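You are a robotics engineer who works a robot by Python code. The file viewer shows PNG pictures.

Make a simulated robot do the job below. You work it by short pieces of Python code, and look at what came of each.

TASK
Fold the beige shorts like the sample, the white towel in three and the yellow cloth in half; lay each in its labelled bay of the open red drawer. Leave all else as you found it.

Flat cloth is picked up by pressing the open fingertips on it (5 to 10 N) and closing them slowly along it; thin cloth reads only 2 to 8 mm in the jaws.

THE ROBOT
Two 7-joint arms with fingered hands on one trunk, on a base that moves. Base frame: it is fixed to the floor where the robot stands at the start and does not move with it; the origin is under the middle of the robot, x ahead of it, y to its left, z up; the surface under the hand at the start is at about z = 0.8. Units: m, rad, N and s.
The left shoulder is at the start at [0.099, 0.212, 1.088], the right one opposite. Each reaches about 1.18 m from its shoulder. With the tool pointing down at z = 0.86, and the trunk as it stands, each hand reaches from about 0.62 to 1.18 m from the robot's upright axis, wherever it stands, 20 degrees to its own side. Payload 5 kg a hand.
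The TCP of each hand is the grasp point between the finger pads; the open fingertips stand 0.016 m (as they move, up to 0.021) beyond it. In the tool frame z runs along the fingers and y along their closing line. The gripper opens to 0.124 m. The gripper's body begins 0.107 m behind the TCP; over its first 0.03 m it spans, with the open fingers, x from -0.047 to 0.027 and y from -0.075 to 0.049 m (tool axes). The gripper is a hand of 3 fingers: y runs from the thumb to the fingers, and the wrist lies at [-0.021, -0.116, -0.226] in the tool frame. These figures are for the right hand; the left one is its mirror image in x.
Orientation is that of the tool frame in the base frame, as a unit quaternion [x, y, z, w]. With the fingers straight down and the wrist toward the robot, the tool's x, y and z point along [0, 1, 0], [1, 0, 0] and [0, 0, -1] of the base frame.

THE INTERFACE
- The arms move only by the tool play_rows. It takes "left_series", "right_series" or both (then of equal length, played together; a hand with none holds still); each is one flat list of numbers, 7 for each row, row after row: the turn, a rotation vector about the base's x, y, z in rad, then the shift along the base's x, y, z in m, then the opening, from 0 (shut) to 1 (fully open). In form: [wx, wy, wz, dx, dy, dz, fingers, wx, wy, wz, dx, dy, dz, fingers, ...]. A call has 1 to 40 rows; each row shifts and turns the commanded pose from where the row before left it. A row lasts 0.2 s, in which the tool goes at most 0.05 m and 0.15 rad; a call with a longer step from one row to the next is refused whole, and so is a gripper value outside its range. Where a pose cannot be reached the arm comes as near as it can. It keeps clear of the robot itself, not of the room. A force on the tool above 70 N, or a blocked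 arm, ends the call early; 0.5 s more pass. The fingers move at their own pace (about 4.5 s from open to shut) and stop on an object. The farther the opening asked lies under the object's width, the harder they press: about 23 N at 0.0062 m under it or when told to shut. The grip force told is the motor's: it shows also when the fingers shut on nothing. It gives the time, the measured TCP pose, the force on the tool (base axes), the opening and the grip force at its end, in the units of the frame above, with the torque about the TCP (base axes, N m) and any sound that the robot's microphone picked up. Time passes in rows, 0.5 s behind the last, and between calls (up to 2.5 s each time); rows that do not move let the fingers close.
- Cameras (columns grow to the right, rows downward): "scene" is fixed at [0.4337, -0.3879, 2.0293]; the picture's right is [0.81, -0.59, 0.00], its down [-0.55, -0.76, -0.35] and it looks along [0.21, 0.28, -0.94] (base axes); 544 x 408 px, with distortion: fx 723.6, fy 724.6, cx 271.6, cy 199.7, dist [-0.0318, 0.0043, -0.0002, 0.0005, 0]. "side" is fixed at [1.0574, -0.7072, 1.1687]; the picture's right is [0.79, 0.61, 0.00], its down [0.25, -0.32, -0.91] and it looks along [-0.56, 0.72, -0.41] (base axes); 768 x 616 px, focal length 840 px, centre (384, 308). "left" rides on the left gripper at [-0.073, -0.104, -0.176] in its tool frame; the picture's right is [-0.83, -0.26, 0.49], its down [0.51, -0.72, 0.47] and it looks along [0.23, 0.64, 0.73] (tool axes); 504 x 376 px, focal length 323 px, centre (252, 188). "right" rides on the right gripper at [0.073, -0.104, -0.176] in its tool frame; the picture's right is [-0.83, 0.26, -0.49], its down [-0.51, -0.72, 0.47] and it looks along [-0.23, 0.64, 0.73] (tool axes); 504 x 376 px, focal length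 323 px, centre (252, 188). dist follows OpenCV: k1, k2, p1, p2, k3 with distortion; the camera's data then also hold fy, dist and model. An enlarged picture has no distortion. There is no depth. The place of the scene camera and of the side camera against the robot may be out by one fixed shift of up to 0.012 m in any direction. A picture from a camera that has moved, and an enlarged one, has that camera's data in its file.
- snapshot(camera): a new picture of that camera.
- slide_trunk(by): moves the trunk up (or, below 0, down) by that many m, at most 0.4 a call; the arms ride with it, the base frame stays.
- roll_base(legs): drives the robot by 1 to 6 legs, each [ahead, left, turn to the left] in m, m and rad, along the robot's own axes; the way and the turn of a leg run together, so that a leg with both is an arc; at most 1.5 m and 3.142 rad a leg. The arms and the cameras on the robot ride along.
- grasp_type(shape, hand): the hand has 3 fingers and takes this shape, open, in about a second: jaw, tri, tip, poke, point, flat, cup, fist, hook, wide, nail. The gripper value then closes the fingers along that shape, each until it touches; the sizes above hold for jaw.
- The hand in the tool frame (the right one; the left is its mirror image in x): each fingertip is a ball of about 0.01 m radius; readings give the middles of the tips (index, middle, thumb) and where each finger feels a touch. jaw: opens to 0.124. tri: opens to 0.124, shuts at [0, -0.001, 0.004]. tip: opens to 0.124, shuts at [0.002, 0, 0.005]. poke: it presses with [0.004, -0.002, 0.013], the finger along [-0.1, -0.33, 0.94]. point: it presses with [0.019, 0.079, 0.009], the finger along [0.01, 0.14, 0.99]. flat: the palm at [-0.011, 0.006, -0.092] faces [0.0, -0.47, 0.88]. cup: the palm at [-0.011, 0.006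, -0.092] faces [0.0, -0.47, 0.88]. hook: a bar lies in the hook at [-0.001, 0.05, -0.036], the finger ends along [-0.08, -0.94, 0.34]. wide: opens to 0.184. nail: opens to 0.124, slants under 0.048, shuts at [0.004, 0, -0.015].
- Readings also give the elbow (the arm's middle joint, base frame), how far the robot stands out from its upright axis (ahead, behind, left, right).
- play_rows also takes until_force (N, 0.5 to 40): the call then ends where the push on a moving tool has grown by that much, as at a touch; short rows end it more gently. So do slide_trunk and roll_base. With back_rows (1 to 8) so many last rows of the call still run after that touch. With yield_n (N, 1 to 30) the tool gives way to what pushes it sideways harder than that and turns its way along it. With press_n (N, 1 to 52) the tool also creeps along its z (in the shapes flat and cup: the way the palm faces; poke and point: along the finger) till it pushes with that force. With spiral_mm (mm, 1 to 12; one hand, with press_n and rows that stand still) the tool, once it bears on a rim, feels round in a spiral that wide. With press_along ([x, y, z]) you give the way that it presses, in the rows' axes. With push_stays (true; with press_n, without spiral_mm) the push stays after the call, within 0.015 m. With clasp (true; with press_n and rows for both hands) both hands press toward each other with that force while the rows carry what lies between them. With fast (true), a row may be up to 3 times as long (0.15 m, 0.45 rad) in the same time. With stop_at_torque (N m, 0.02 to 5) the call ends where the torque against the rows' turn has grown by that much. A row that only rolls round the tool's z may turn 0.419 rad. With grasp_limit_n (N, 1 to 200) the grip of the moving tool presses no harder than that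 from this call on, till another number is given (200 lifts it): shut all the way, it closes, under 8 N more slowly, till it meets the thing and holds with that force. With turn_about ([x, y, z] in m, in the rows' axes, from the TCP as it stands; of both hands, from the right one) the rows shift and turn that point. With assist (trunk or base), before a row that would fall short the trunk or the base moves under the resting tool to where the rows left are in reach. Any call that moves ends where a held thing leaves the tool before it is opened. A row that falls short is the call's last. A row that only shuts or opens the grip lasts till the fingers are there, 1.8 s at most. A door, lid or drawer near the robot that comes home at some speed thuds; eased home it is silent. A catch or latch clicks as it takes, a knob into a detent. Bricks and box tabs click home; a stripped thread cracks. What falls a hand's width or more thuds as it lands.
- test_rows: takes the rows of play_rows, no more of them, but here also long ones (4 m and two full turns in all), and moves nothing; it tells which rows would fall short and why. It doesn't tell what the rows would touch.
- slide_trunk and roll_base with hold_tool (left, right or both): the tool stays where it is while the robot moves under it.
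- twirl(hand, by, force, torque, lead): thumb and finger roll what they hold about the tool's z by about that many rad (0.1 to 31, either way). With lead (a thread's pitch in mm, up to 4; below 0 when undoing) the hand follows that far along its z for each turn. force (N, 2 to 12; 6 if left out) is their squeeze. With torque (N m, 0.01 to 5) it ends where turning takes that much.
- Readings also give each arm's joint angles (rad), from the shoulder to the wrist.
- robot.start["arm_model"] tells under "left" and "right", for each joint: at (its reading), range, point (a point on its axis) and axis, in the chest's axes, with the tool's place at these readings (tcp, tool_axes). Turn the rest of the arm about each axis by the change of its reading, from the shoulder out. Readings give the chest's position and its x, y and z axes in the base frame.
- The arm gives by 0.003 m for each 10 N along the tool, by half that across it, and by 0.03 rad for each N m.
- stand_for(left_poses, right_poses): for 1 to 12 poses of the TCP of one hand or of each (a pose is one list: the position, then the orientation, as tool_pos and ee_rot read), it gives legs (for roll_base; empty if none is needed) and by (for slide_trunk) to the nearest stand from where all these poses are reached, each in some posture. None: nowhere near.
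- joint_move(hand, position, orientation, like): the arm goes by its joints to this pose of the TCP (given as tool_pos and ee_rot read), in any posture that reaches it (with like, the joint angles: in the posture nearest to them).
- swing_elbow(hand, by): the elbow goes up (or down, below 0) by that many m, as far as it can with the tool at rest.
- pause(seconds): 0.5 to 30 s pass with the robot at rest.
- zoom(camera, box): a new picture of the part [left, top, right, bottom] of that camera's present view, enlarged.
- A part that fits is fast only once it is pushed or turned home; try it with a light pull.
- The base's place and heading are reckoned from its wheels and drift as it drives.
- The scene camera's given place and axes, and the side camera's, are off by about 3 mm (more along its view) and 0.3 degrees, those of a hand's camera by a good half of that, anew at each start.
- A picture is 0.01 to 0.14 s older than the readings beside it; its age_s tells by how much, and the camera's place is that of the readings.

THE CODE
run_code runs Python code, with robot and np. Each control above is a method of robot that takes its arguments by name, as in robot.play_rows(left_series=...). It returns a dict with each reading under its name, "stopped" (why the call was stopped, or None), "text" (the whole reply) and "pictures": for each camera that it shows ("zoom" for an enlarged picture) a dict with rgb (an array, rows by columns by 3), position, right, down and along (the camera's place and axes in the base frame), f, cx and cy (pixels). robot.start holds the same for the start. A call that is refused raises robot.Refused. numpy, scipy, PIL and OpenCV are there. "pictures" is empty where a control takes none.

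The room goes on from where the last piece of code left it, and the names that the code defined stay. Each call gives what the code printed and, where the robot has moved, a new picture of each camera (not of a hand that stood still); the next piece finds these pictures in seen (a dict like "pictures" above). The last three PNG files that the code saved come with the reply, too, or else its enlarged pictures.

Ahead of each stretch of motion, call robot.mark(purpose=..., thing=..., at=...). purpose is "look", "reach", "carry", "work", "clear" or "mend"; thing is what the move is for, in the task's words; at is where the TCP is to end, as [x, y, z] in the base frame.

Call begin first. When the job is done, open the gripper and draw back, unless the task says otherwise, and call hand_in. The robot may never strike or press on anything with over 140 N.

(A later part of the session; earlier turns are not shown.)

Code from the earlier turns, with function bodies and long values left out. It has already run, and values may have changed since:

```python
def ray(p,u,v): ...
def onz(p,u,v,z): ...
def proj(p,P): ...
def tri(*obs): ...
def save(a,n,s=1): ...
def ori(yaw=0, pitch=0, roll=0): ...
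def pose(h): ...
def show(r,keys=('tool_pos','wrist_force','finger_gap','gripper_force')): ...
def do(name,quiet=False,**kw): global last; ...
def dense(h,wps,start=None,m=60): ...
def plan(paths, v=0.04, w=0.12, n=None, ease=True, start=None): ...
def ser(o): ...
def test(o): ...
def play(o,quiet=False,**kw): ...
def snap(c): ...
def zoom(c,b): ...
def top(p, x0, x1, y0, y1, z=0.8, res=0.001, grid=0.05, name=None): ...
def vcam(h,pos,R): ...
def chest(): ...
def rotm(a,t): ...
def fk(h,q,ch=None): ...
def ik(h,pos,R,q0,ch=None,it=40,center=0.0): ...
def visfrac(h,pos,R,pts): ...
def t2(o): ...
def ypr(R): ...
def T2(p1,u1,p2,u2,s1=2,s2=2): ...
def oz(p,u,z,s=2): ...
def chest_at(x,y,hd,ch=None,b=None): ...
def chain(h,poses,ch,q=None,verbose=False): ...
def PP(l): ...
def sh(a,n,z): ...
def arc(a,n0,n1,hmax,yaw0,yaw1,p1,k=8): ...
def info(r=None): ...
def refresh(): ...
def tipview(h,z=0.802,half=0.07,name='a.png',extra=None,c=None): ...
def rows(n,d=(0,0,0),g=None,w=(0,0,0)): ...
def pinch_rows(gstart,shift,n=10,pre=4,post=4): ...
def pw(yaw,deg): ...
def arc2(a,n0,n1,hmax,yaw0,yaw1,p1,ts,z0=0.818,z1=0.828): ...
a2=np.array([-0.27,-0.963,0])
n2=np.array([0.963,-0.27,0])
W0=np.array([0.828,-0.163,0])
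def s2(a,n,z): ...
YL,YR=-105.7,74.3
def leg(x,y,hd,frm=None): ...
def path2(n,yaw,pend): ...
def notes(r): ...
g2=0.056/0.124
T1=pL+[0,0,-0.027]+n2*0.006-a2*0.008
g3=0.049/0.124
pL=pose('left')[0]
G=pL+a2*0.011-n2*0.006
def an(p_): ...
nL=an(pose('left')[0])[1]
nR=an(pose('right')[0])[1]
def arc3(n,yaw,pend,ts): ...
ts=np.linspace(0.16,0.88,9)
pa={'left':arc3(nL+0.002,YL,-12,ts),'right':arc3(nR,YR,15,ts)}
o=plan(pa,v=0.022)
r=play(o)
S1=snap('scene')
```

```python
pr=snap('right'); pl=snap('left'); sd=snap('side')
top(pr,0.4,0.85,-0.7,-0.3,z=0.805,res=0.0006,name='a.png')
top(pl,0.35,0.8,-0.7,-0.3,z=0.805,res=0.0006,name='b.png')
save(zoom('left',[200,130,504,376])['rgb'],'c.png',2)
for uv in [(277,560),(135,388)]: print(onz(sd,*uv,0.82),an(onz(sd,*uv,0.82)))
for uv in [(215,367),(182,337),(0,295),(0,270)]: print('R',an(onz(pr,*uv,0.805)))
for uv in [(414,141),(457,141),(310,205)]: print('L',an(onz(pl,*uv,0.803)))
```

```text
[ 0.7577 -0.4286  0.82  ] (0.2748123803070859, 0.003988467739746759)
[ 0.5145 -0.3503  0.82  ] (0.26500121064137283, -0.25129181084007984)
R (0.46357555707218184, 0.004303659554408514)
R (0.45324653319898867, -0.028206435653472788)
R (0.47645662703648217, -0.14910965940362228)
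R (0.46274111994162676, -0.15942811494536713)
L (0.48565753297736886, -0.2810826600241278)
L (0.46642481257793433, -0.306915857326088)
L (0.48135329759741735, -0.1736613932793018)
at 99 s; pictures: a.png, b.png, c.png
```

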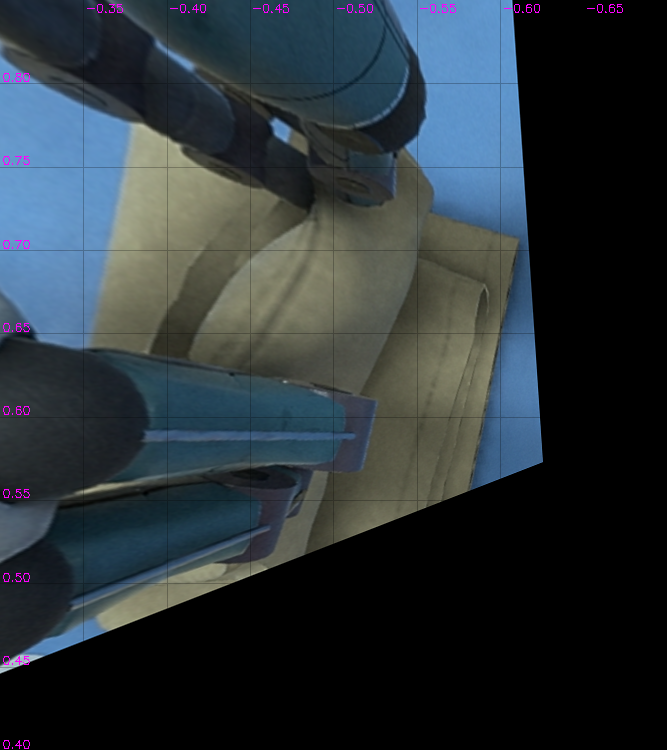

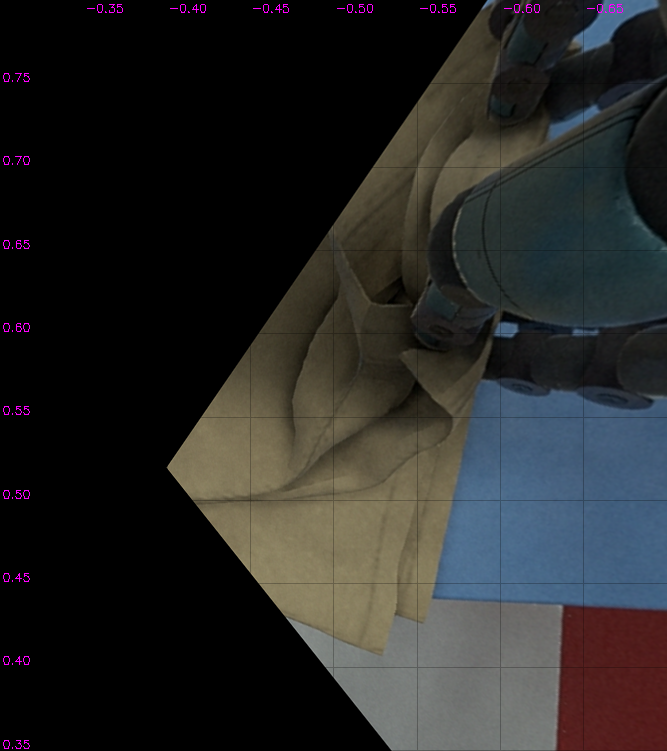

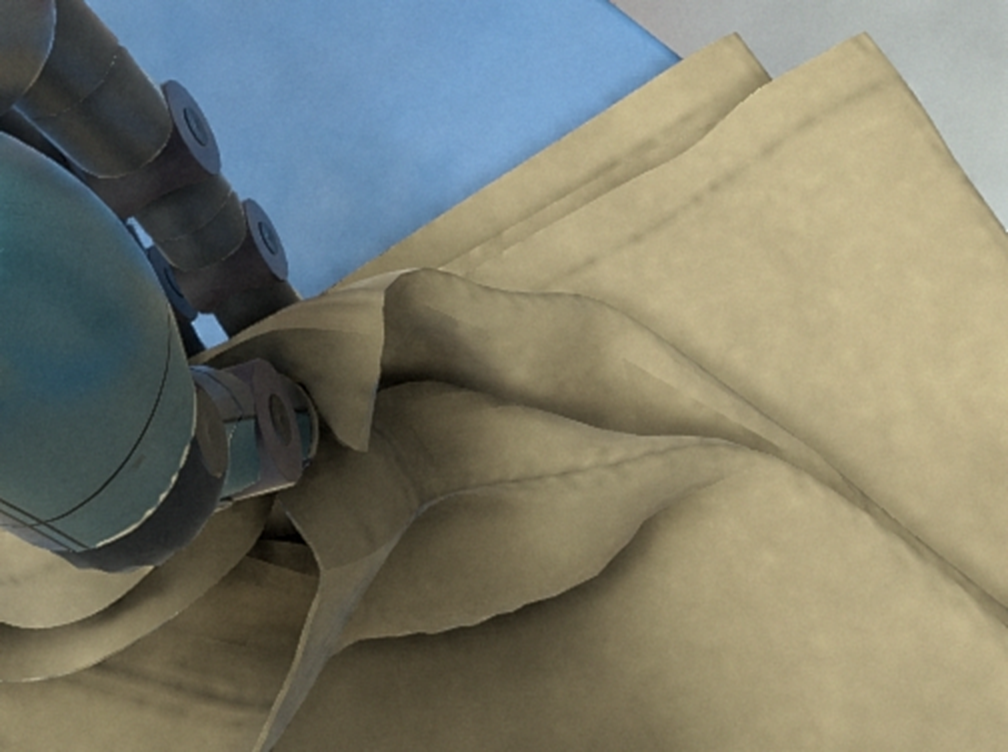

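```python
EL=s2(0.448,nL+0.002,0.833); ER=s2(0.448,nR,0.833)
pa={'left':[(EL,ori(YL,-12),0)],'right':[(ER,ori(YR,15),0)]}
robot.mark(purpose='work',thing='fold the beige shorts waistband onto hems',at=ER.tolist())
r=play(plan(pa,v=0.014))
g4=0.28
pb={'left':[(EL+a2*0.016+[0,0,0.002],ori(YL,-4),g4)],'right':[(ER+a2*0.016+[0,0,0.002],ori(YR,6),g4)]}
o1=plan(pb,n=7,ease=False)
o={'left':np.vstack([o1['left'],rows(3,a2*0.03,g4),rows(4,a2*0.01+[0,0,0.07],g4)]),'right':np.vstack([o1['right'],rows(3,a2*0.03,g4),rows(4,a2*0.01+[0,0,0.07],g4)])}
print(t2(o))
robot.mark(purpose='clear',thing='beige shorts',at=(ER+a2*0.056+[0,0,0.072]).tolist())
r=play(o); info(); notes(r)
pr=snap('right'); pl=snap('left'); sd=snap('side')
top(pr,0.4,0.85,-0.7,-0.3,z=0.815,res=0.0006,name='a.png')
```

```text
t 100.4 stopped: None
  left tool_pos=[0.5766, -0.5585, 0.8335] wrist_force=[0.6, -0.2, 1.2] finger_gap=0.0036 gripper_force=23.0
  right tool_pos=[0.6791, -0.5862, 0.8337] wrist_force=[0.4, -0.1, 2.9] finger_gap=0.0025 gripper_force=23.3
every row is in reach
t 103.8 stopped: None
  left tool_pos=[0.5614, -0.6115, 0.9038] wrist_force=[0.3, -0.3, 0.1] finger_gap=0.0352 gripper_force=0.0
  right tool_pos=[0.6658, -0.6407, 0.904] wrist_force=[0.5, -0.2, -0.5] finger_gap=0.034 gripper_force=0.1
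left q [2.232, -0.271, -1.501, 1.124, 1.773, -1.101, -0.372] elbow [0.5468, -0.0841, 1.1072] ypr [-105.8   -4.1   -0.1] tips [[0.5458, -0.6346, 0.8972], [0.5694, -0.6413, 0.8976], [0.5696, -0.5843, 0.9014]]
right q [-0.691, 1.915, 1.281, 1.367, 2.407, -1.351, -1.389] elbow [0.2051, -0.7479, 1.1281] ypr [74.2  6.5 -0.1] tips [[0.6657, -0.6121, 0.9017], [0.6883, -0.619, 0.902], [0.6584, -0.6673, 0.8968]]
base [-0.0037, -0.0658, -0.115] chest [0.0783, -0.078, 1.1012]
[]
at 104 s; pictures: scene, right, left, side, a.png
```

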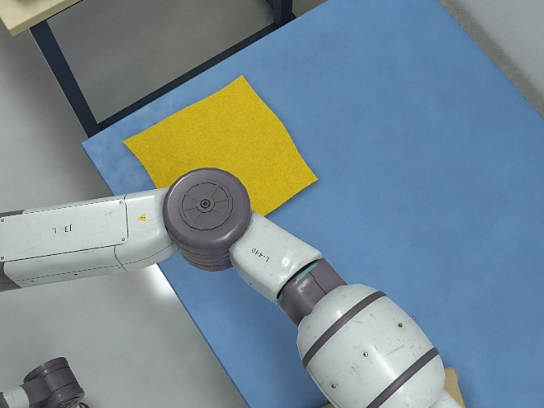

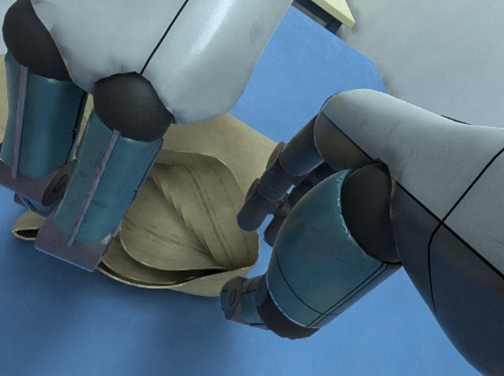

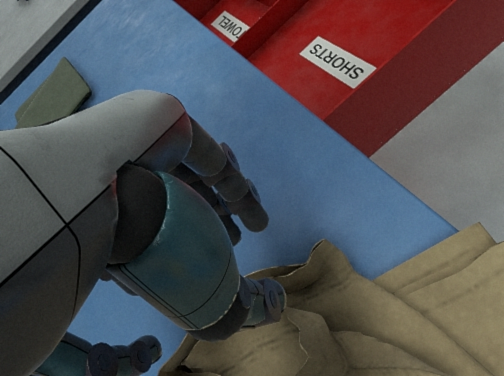

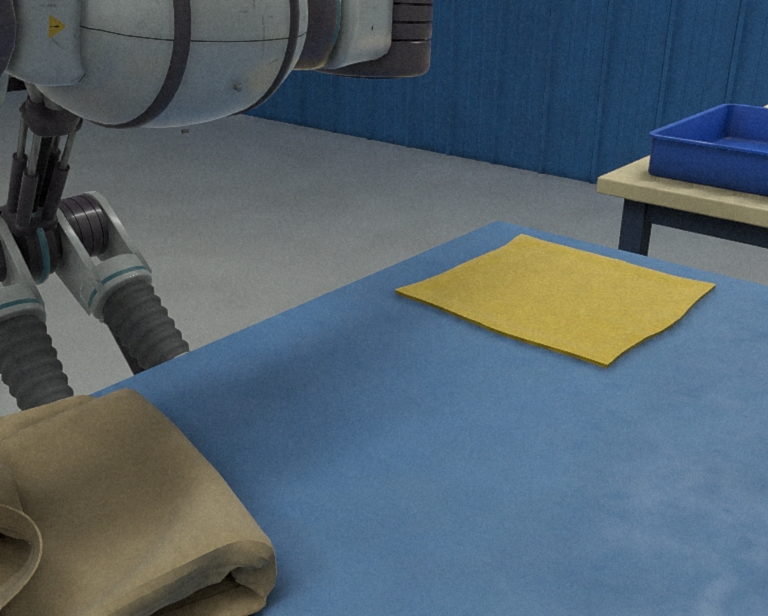

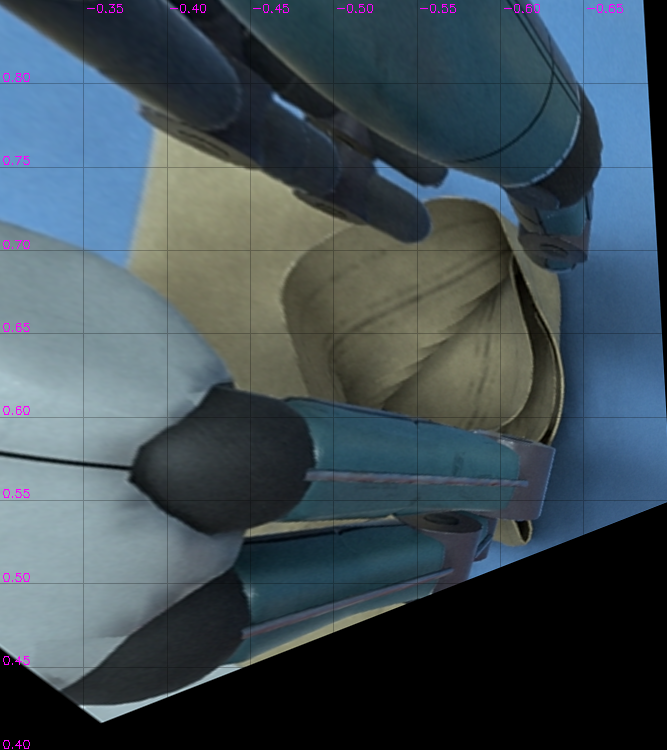

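```python
Za=zoom('right',[0,100,290,320]); save(Za['rgb'],'a.png',2)
Zb=zoom('side',[0,380,300,616]); save(Zb['rgb'],'b.png',1.3)
Zc=zoom('left',[140,210,504,376]); save(Zc['rgb'],'c.png',2)
for uv in [(41,545),(25,512),(0,505),(30,580),(0,612)]:
    o_,d=ray(sd,*uv); print(uv,[(z,proj(pr,o_+d*(z-o_[2])/d[2]).round()[0].tolist()) for z in (0.82,0.835,0.85)],onz(sd,*uv,0.835))
```

```text
(41, 545) [(0.82, [179.0, 168.0]), (0.835, [200.0, 172.0]), (0.85, [223.0, 176.0])] [ 0.6503 -0.5178  0.835 ]
(25, 512) [(0.82, [144.0, 147.0]), (0.835, [167.0, 151.0]), (0.85, [191.0, 156.0])] [ 0.6139 -0.5065  0.835 ]
(0, 505) [(0.82, [123.0, 144.0]), (0.835, [147.0, 149.0]), (0.85, [172.0, 153.0])] [ 0.5948 -0.5124  0.835 ]
(30, 580) [(0.82, [197.0, 191.0]), (0.835, [219.0, 194.0]), (0.85, [241.0, 197.0])] [ 0.6723 -0.5382  0.835 ]
(0, 612) [(0.82, [205.0, 213.0]), (0.835, [227.0, 216.0]), (0.85, [250.0, 219.0])] [ 0.6821 -0.5616  0.835 ]
at 104 s; pictures: a.png, b.png, c.png
```

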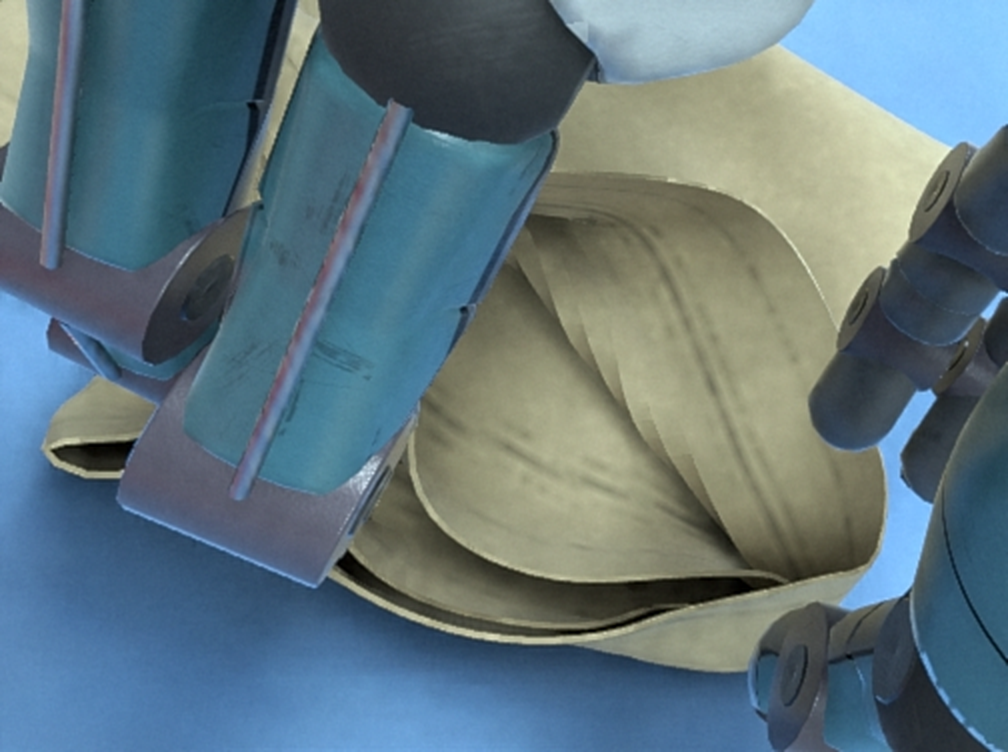

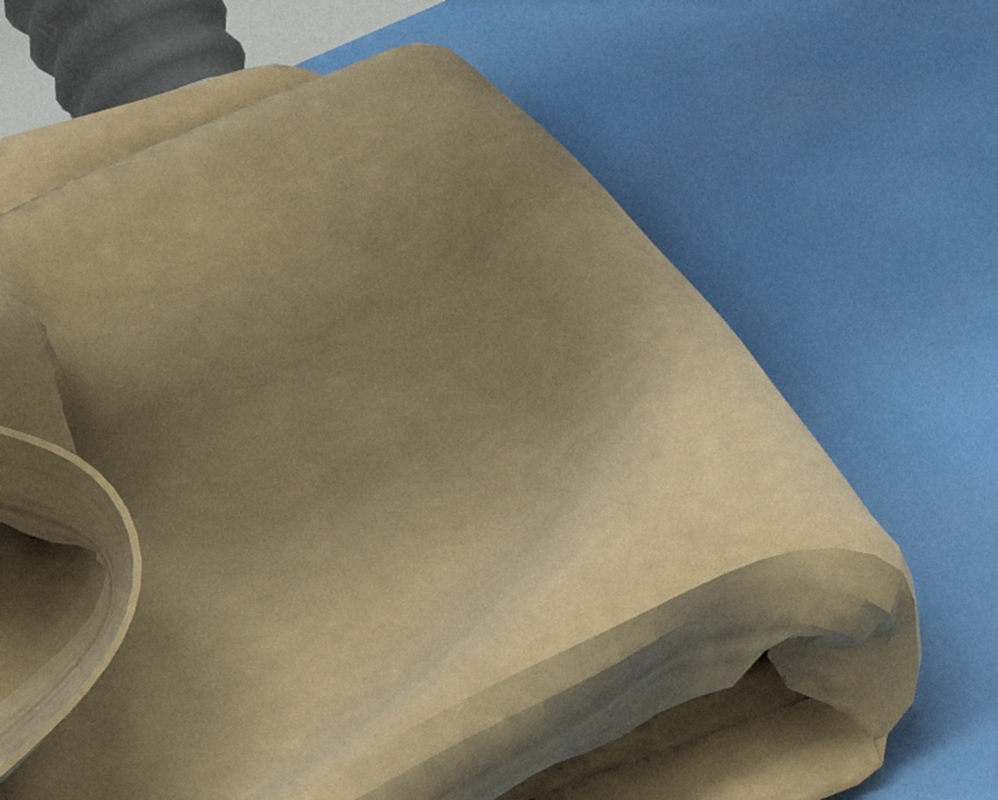

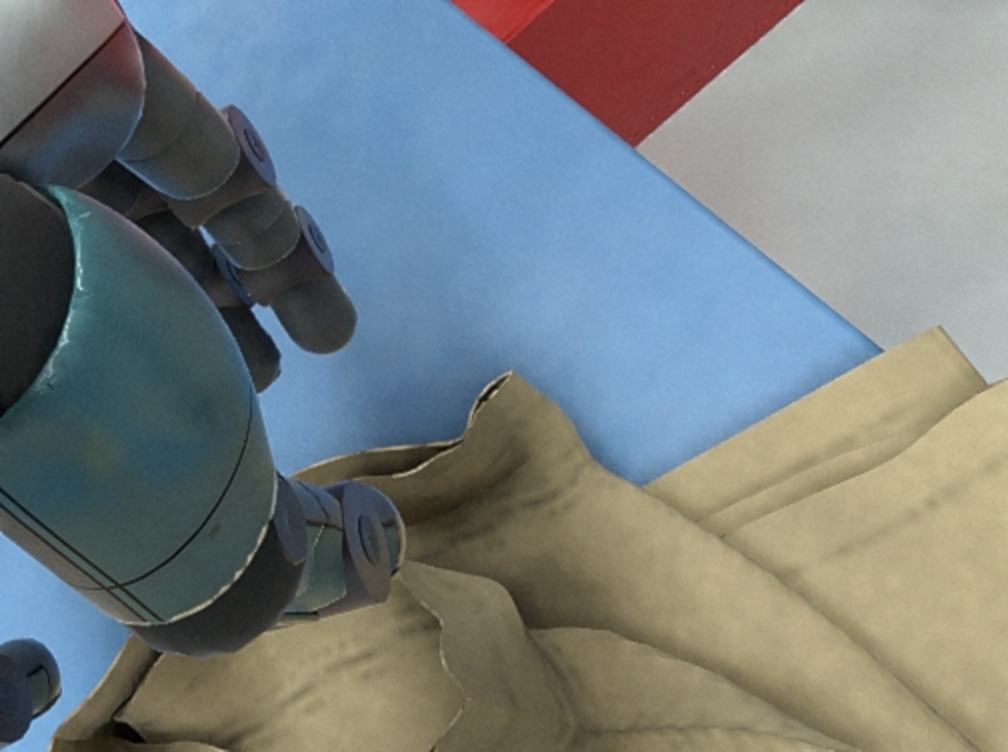

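```python
nl,nr=-0.165,-0.06
pa={'left':[(s2(0.36,nl,0.885),ori(YL,0),0),(s2(0.35,nl,0.838),ori(YL,0),0)],'right':[(s2(0.36,nr,0.885),ori(YR,3),0),(s2(0.35,nr,0.840),ori(YR,3),0)]}
pb={'left':[(s2(0.42,nl-0.005,0.834),ori(YL,0),0),(s2(0.53,nl-0.02,0.831),ori(YL,0),0),(s2(0.535,nl-0.02,0.89),ori(YL,0),0)],
    'right':[(s2(0.42,nr,0.836),ori(YR,3),0),(s2(0.53,nr,0.833),ori(YR,3),0),(s2(0.535,nr,0.89),ori(YR,3),0)]}
print(t2(plan({h:pa[h]+pb[h] for h in pa},v=0.02)))
robot.mark(purpose='mend',thing='turned-back waistband of the beige shorts',at=pb['right'][1][0].tolist())
r=play(plan(pa,v=0.025)); notes(r)
save(snap('side')['rgb'][300:,:400],'b.png',2); save(snap('left')['rgb'],'c.png',1.5)
```

```text
every row is in reach
t 106.8 stopped: None
  left tool_pos=[0.5744, -0.4549, 0.8384] wrist_force=[0.2, -0.2, 0.3] finger_gap=0.0 gripper_force=3.1
  right tool_pos=[0.6748, -0.4839, 0.8407] wrist_force=[0.5, -0.2, -0.2] finger_gap=0.0 gripper_force=3.1
[]
at 108 s; pictures: scene, right, left, side, b.png, c.png
```

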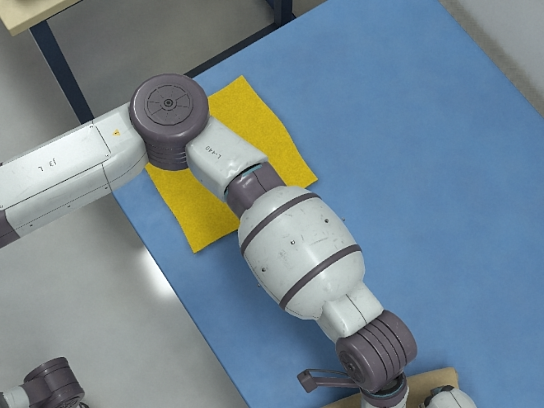

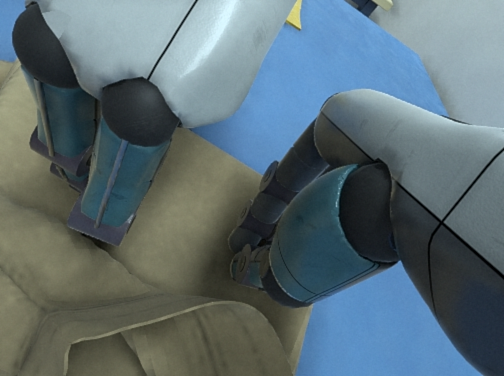

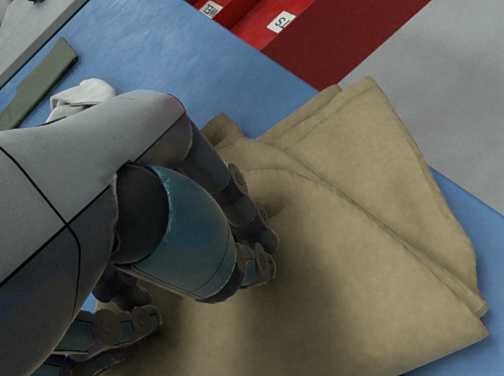

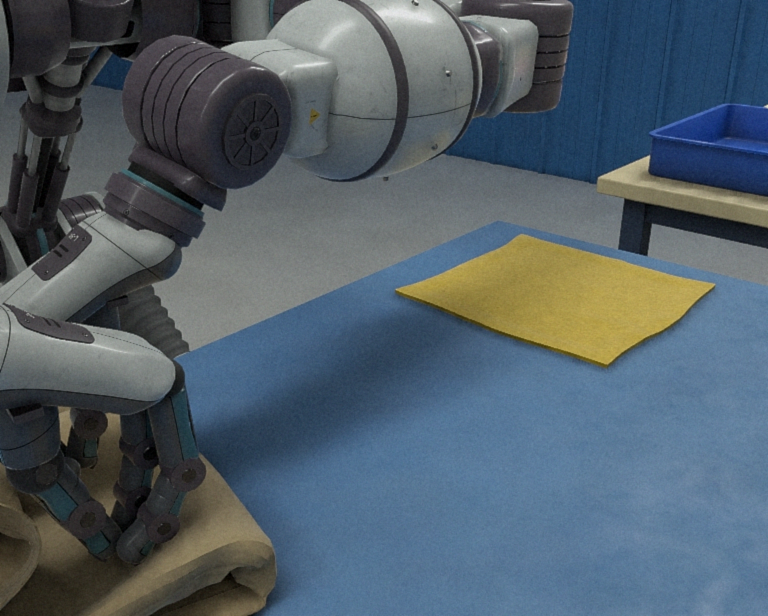

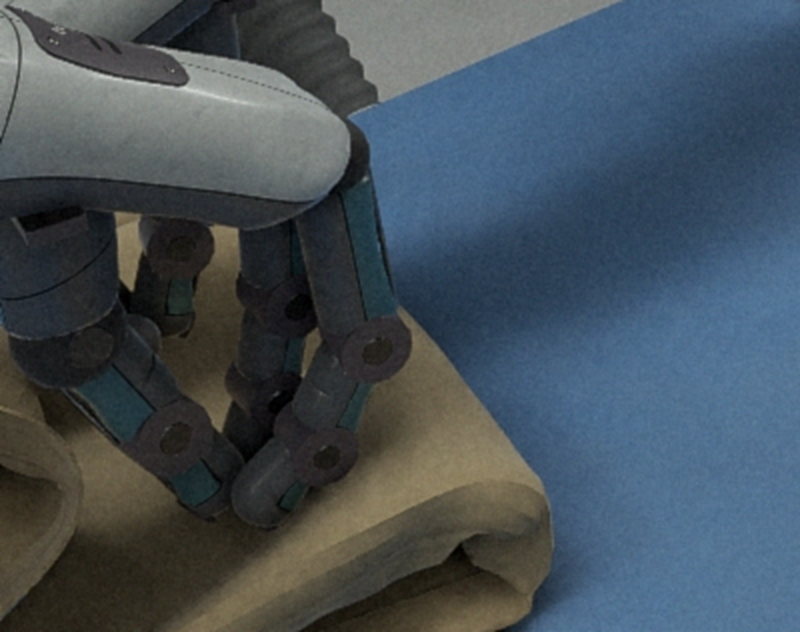

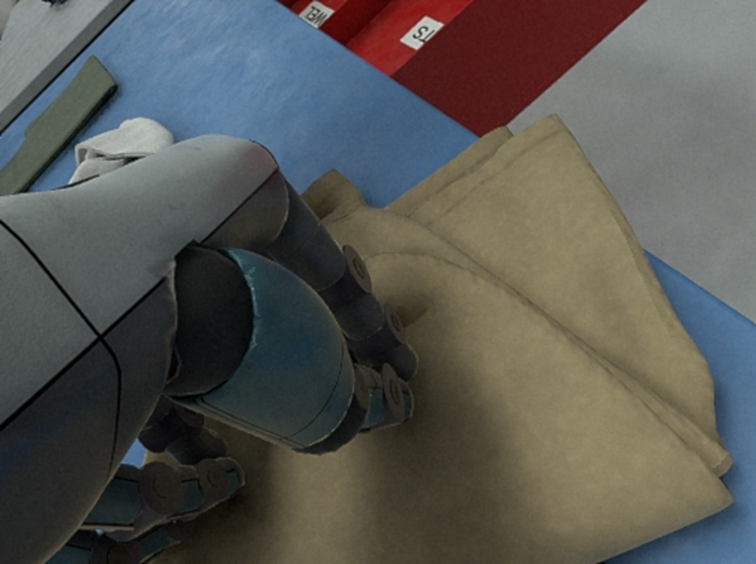

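```python
r=play(plan(pb,v=0.013)); info(); notes(r)
pr=snap('right'); pl=snap('left'); sd=snap('side')
top(pr,0.4,0.85,-0.7,-0.3,z=0.815,res=0.0006,name='a.png')
```

```text
t 115.0 stopped: None
  left tool_pos=[0.5057, -0.6281, 0.8897] wrist_force=[0.5, -0.1, 0.1] finger_gap=0.0 gripper_force=2.9
  right tool_pos=[0.626, -0.6626, 0.8901] wrist_force=[0.3, 0.0, -0.2] finger_gap=0.0 gripper_force=15.0
left q [2.194, -0.26, -1.504, 1.257, 1.7, -0.998, -0.258] elbow [0.5501, -0.0791, 1.088] ypr [-106.     0.4   -0.2] tips [[0.4939, -0.6279, 0.885], [0.5188, -0.6431, 0.8836], [0.511, -0.628, 0.891]]
right q [-0.663, 1.84, 1.258, 1.438, 2.332, -1.368, -1.379] elbow [0.1709, -0.7579, 1.121] ypr [74.5  3.   0.1] tips [[0.6186, -0.6533, 0.8856], [0.6433, -0.6618, 0.8859], [0.6249, -0.6705, 0.8877]]
base [-0.0038, -0.0658, -0.115] chest [0.0779, -0.0777, 1.0999]
[]
at 115 s; pictures: scene, right, left, side, a.png
```

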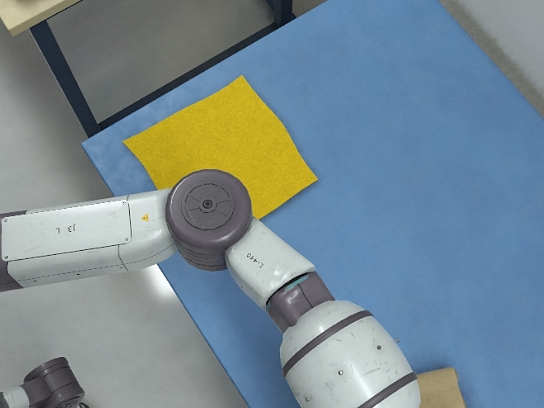

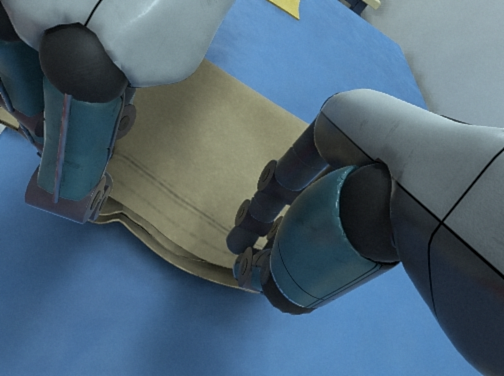

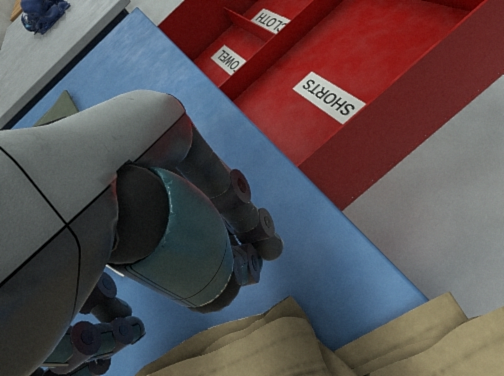

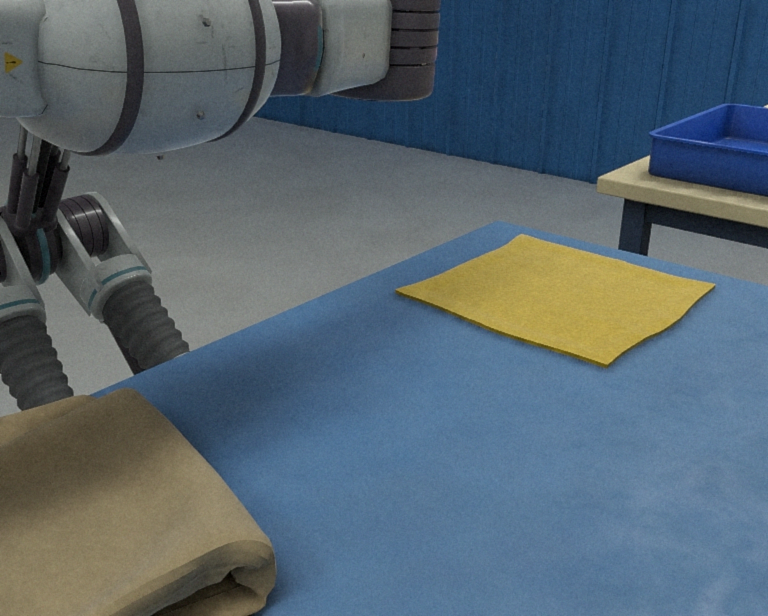

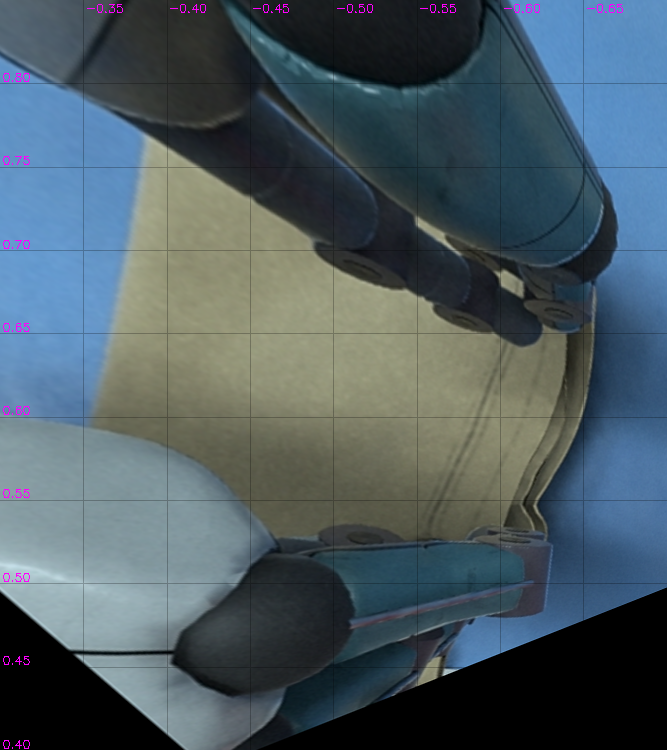

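```python
sc=snap('scene')
for uv in [(455,368),(420,373),(323,406)]: print(an(onz(sc,*uv,0.82)-[0.005,-0.002,0]))
for uv in [(275,570),(135,390),(200,455)]: print('side',an(onz(sd,*uv,0.82)))
g5=0.056/0.124
pa={'left':[(s2(0.272,-0.212,0.895),ori(YL,6),g5)],'right':[(s2(0.275,-0.04,0.895),ori(YR,-4),g5)]}
o=plan(pa,v=0.026); print(len(o['left']),t2(o))
robot.mark(purpose='reach',thing='folded beige shorts, folded edge',at=pa['right'][0][0].tolist())
r=play(o); info(); notes(r)
save(np.hstack([tipview('left',z=0.812,half=0.1,name=None)[:700,:700],tipview('right',z=0.825,half=0.1,name=None)[:700,:700]]),'a.png')
```

```text
(0.28271943120002213, 0.013101266132335058)
(0.2696316076355254, -0.044300090374626414)
(0.2620297349050492, -0.21300669686913895)
side (0.2801648160126508, 0.010950935668584311)
side (0.2662667115965505, -0.24803879367307238)
side (0.2638932814559673, -0.12768295238751023)
12 every row is in reach
t 117.9 stopped: None
  left tool_pos=[0.5503, -0.3677, 0.8959] wrist_force=[0.7, -0.4, 0.1] finger_gap=0.041 gripper_force=0.0
  right tool_pos=[0.7155, -0.417, 0.8951] wrist_force=[0.3, -0.2, -0.2] finger_gap=0.0502 gripper_force=0.0
left q [2.133, 0.34, -1.454, 1.847, 1.716, -0.949, -0.272] elbow [0.5931, 0.201, 1.0621] ypr [-105.5    6.     0.4] tips [[0.5326, -0.3971, 0.894], [0.5572, -0.4036, 0.8941], [0.5585, -0.3363, 0.8882]]
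right q [-0.637, 2.159, 1.227, 1.641, 2.187, -1.087, -0.927] elbow [0.3061, -0.7, 1.1648] ypr [74.2 -3.9 -0.1] tips [[0.7181, -0.3807, 0.8871], [0.7405, -0.3879, 0.8867], [0.7053, -0.4524, 0.8936]]
base [-0.0038, -0.0658, -0.115] chest [0.0779, -0.0778, 1.1005]
[]
at 118 s; pictures: scene, right, left, side, a.png
```

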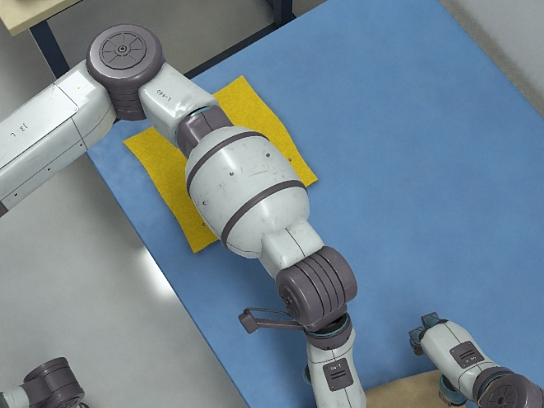

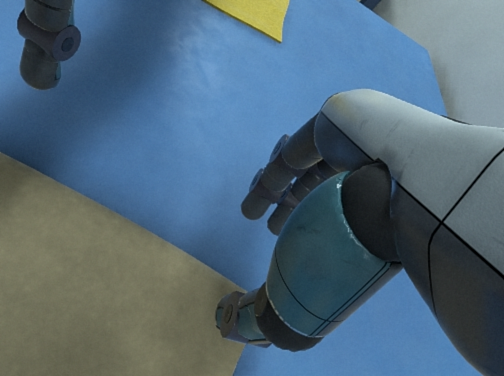

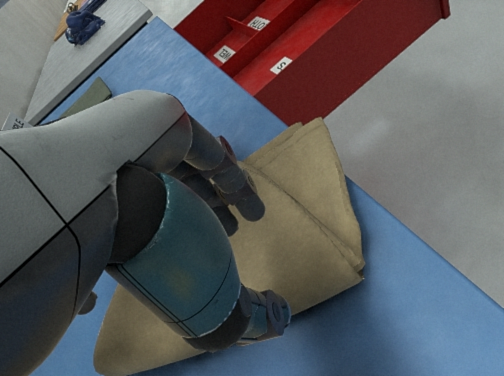

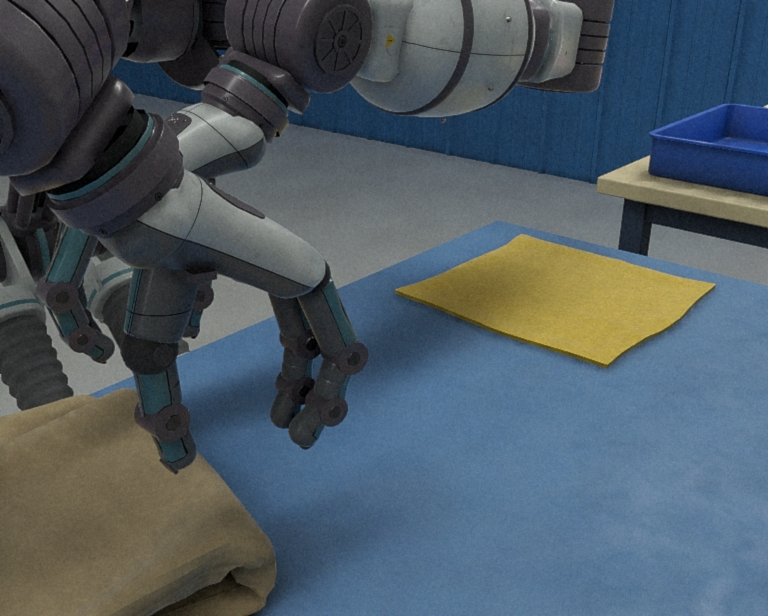

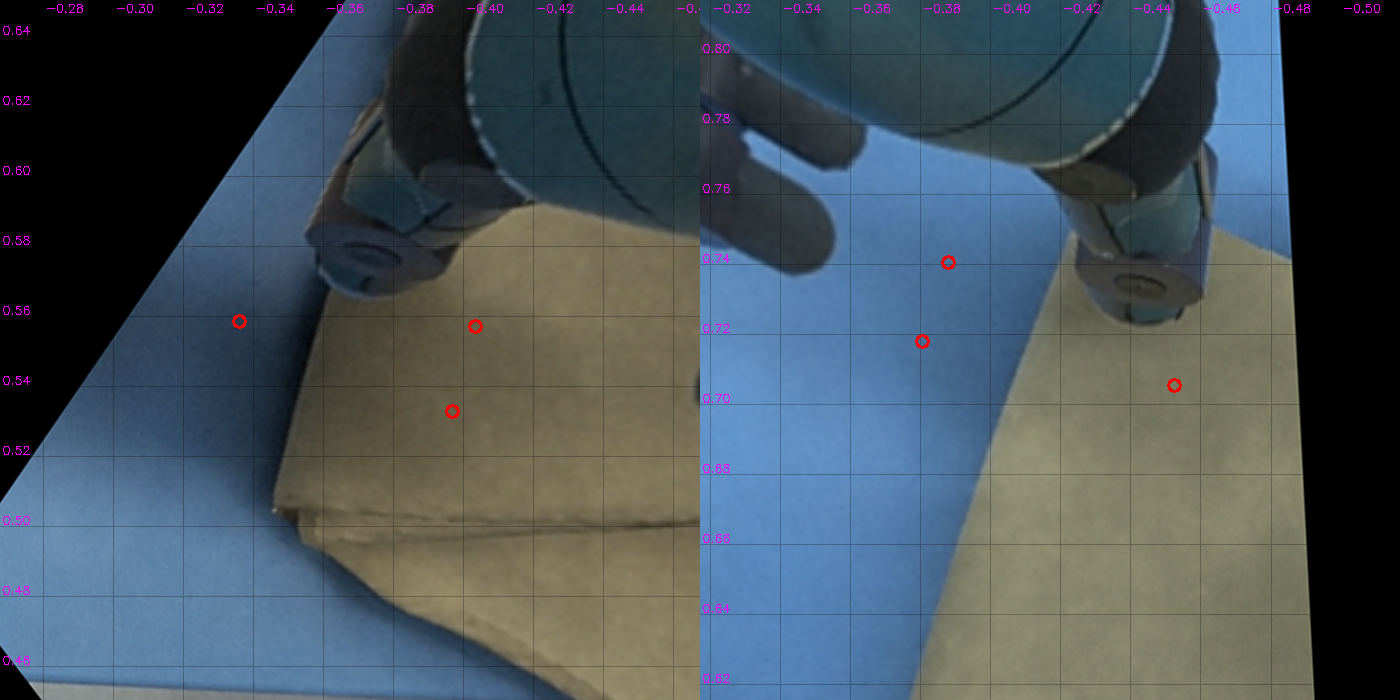

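```python
GL=s2(0.272+0.016,-0.22,0.833); GR=s2(0.275+0.018,-0.04,0.834)
o=plan({'left':[(GL,ori(YL,6),g5)],'right':[(GR,ori(YR,-4),g5)]},v=0.02)
robot.mark(purpose='reach',thing='folded beige shorts, folded edge',at=GR.tolist())
r=play(o,quiet=True)
robot.mark(purpose='carry',thing='folded beige shorts, pinch the folded edge',at=(GR+a2*0.02-[0,0,0.014]).tolist())
o={h:np.vstack([rows(2,(0,0,-0.009),g5),pinch_rows(g5,a2*0.02,n=12,pre=6,post=3)]) for h in ('left','right')}
r=play(o,press_n=9); info(); notes(r)
save(zoom('left',[150,150,450,376])['rgb'],'a.png',2); save(zoom('side',[0,380,320,616])['rgb'],'b.png',1.3)
```

```text
t 124.6 stopped: None
  left tool_pos=[0.5321, -0.4003, 0.8222] wrist_force=[1.7, 1.7, 9.4] finger_gap=0.0139 gripper_force=23.2
  right tool_pos=[0.7033, -0.4518, 0.8185] wrist_force=[-0.6, 2.3, 10.1] finger_gap=0.0135 gripper_force=22.4
left q [2.054, 0.272, -1.527, 1.812, 1.611, -0.876, -0.258] elbow [0.592, 0.169, 1.0211] ypr [-106.    6.    0.] tips [[0.5199, -0.4138, 0.8194], [0.5439, -0.4191, 0.8184], [0.5349, -0.3882, 0.8196]]
right q [-0.723, 2.112, 1.185, 1.628, 2.178, -1.021, -1.037] elbow [0.2919, -0.7122, 1.135] ypr [74.2 -3.7  0.1] tips [[0.6999, -0.4353, 0.8129], [0.7234, -0.4407, 0.8135], [0.7002, -0.4626, 0.8171]]
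base [-0.0038, -0.0658, -0.115] chest [0.0764, -0.0768, 1.1004]
[]
at 125 s; pictures: scene, right, left, side, a.png, b.png
```

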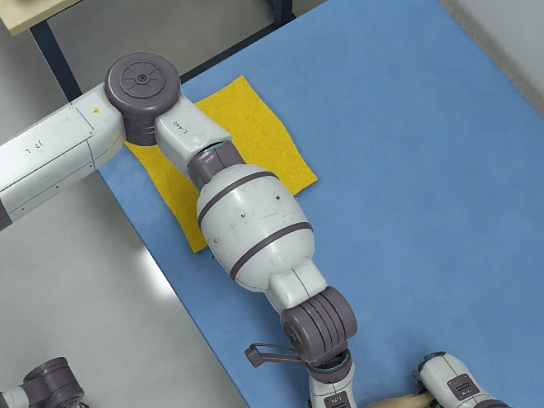

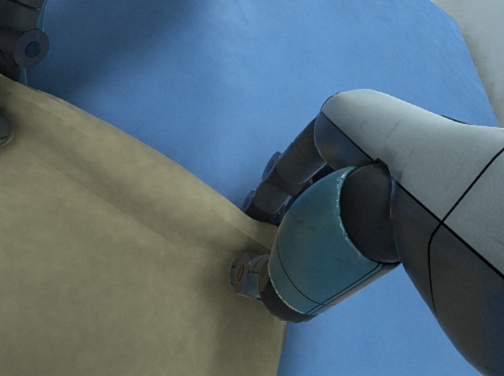

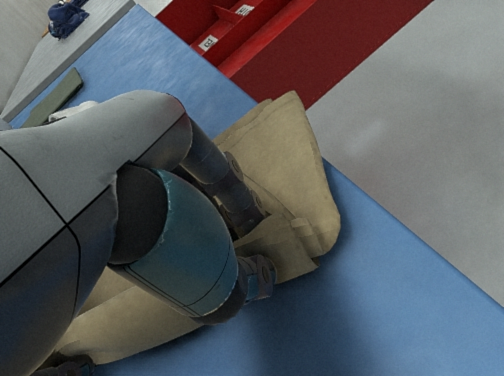

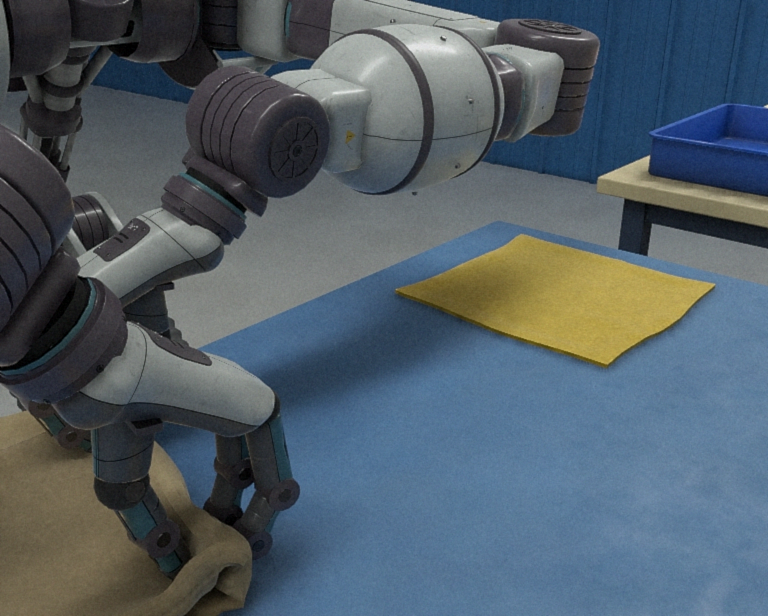

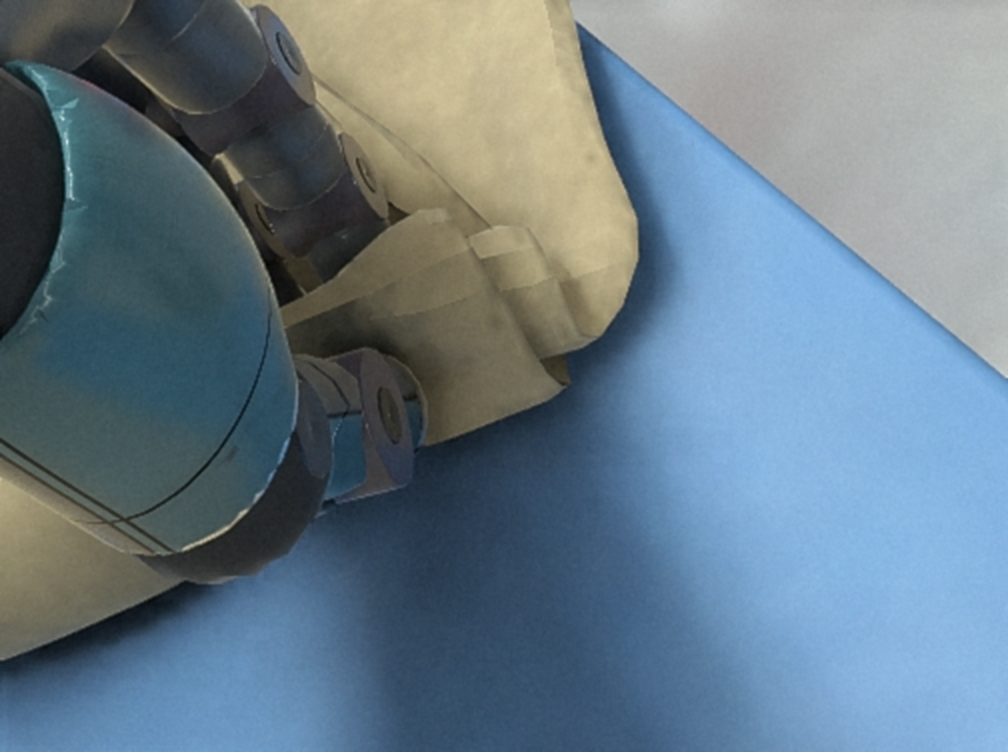

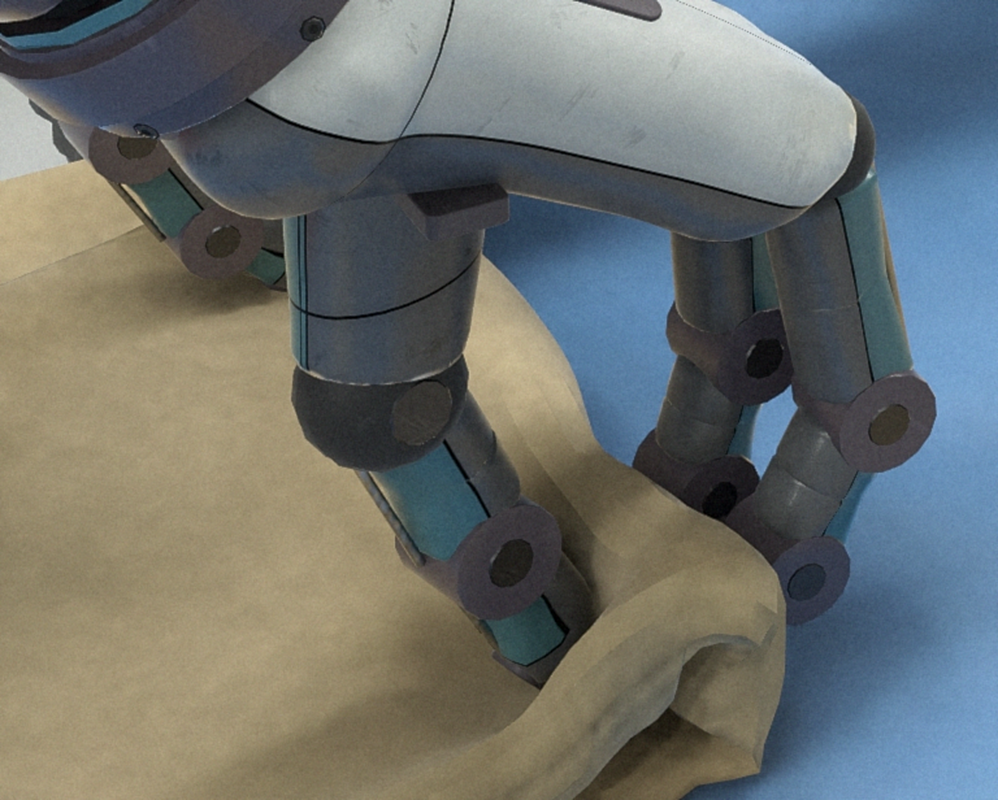

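```python
pL,RL=pose('left'); pR,RR_=pose('right')
d1=np.array([0,0,0.12])+a2*0.03; d2=np.array([0,0,0.285])+a2*0.07+n2*0.04
pa={'left':[(pL+d1+n2*0.003,ori(YL,3),0),(np.r_[(pL+d2+n2*0.003)[:2],1.105],ori(YL,3),0)],'right':[(pR+d1,ori(YR,2),0),(np.r_[(pR+d2)[:2],1.105],ori(YR,3),0)]}
o=plan(pa,v=0.022); print(len(o['left']),t2(o))
robot.mark(purpose='carry',thing='folded beige shorts',at=pa['right'][-1][0].tolist())
r=play(o); info(); notes(r)
```

```text
16 every row is in reach
t 129.1 stopped: None
  left tool_pos=[0.5553, -0.48, 1.0994] wrist_force=[0.5, -0.2, -1.0] finger_gap=0.0082 gripper_force=23.0
  right tool_pos=[0.723, -0.5324, 1.0992] wrist_force=[0.2, 0.0, -1.3] finger_gap=0.0116 gripper_force=22.8
left q [2.377, 0.035, -1.29, 1.459, 1.901, -1.196, -0.26] elbow [0.584, 0.0569, 1.1821] ypr [-105.6    3.    -0.3] tips [[0.5437, -0.4928, 1.0953], [0.5667, -0.4973, 1.0942], [0.5583, -0.4687, 1.0957]]
right q [-0.463, 2.142, 1.328, 1.306, 2.391, -1.471, -1.077] elbow [0.2809, -0.7021, 1.2132] ypr [74.2  2.8  0. ] tips [[0.7197, -0.5154, 1.0954], [0.7414, -0.5229, 1.0959], [0.7199, -0.5438, 1.0967]]
base [-0.0038, -0.0658, -0.115] chest [0.0779, -0.0778, 1.0999]
[]
at 129 s; pictures: scene, right, left, side
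```

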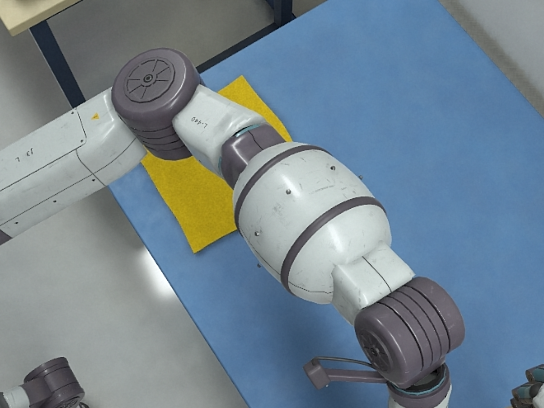

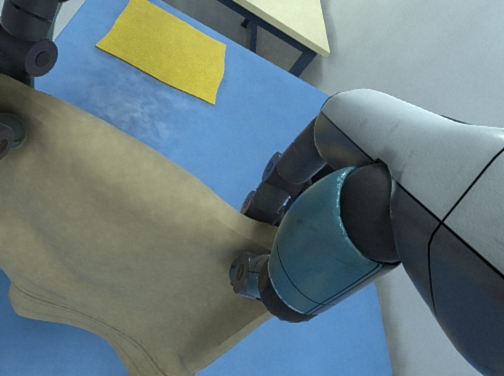

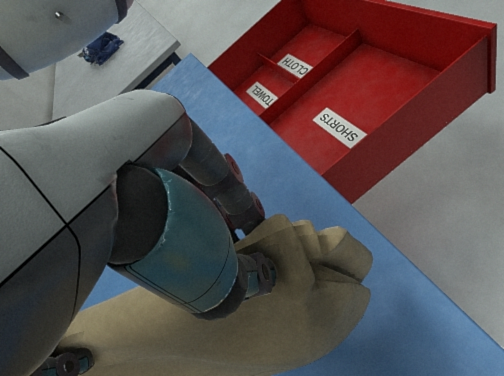

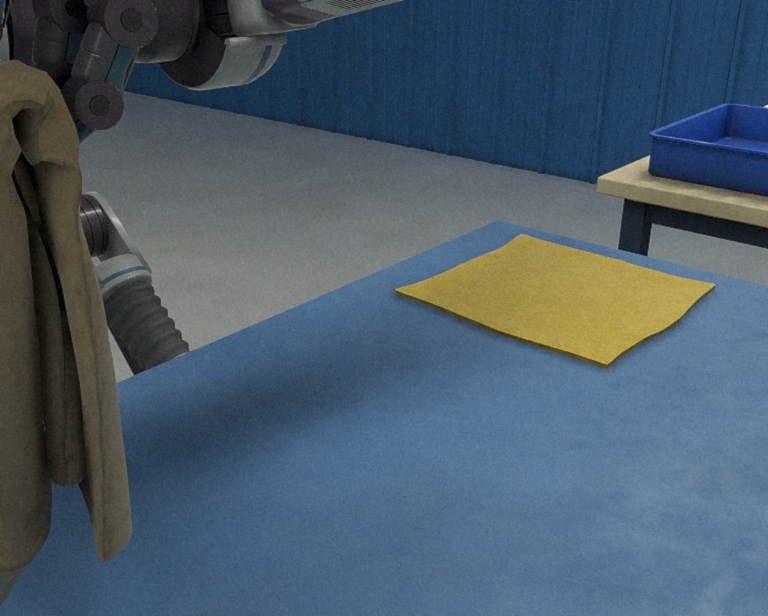

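```python
Z3=zoom('left',[200,0,504,215]); save(Z3['rgb'],'a.png',2)
Z3b=zoom('left',[230,30,380,160]); save(Z3b['rgb'],'b.png',2)
```

```text
at 131 s; pictures: a.png, b.png
```

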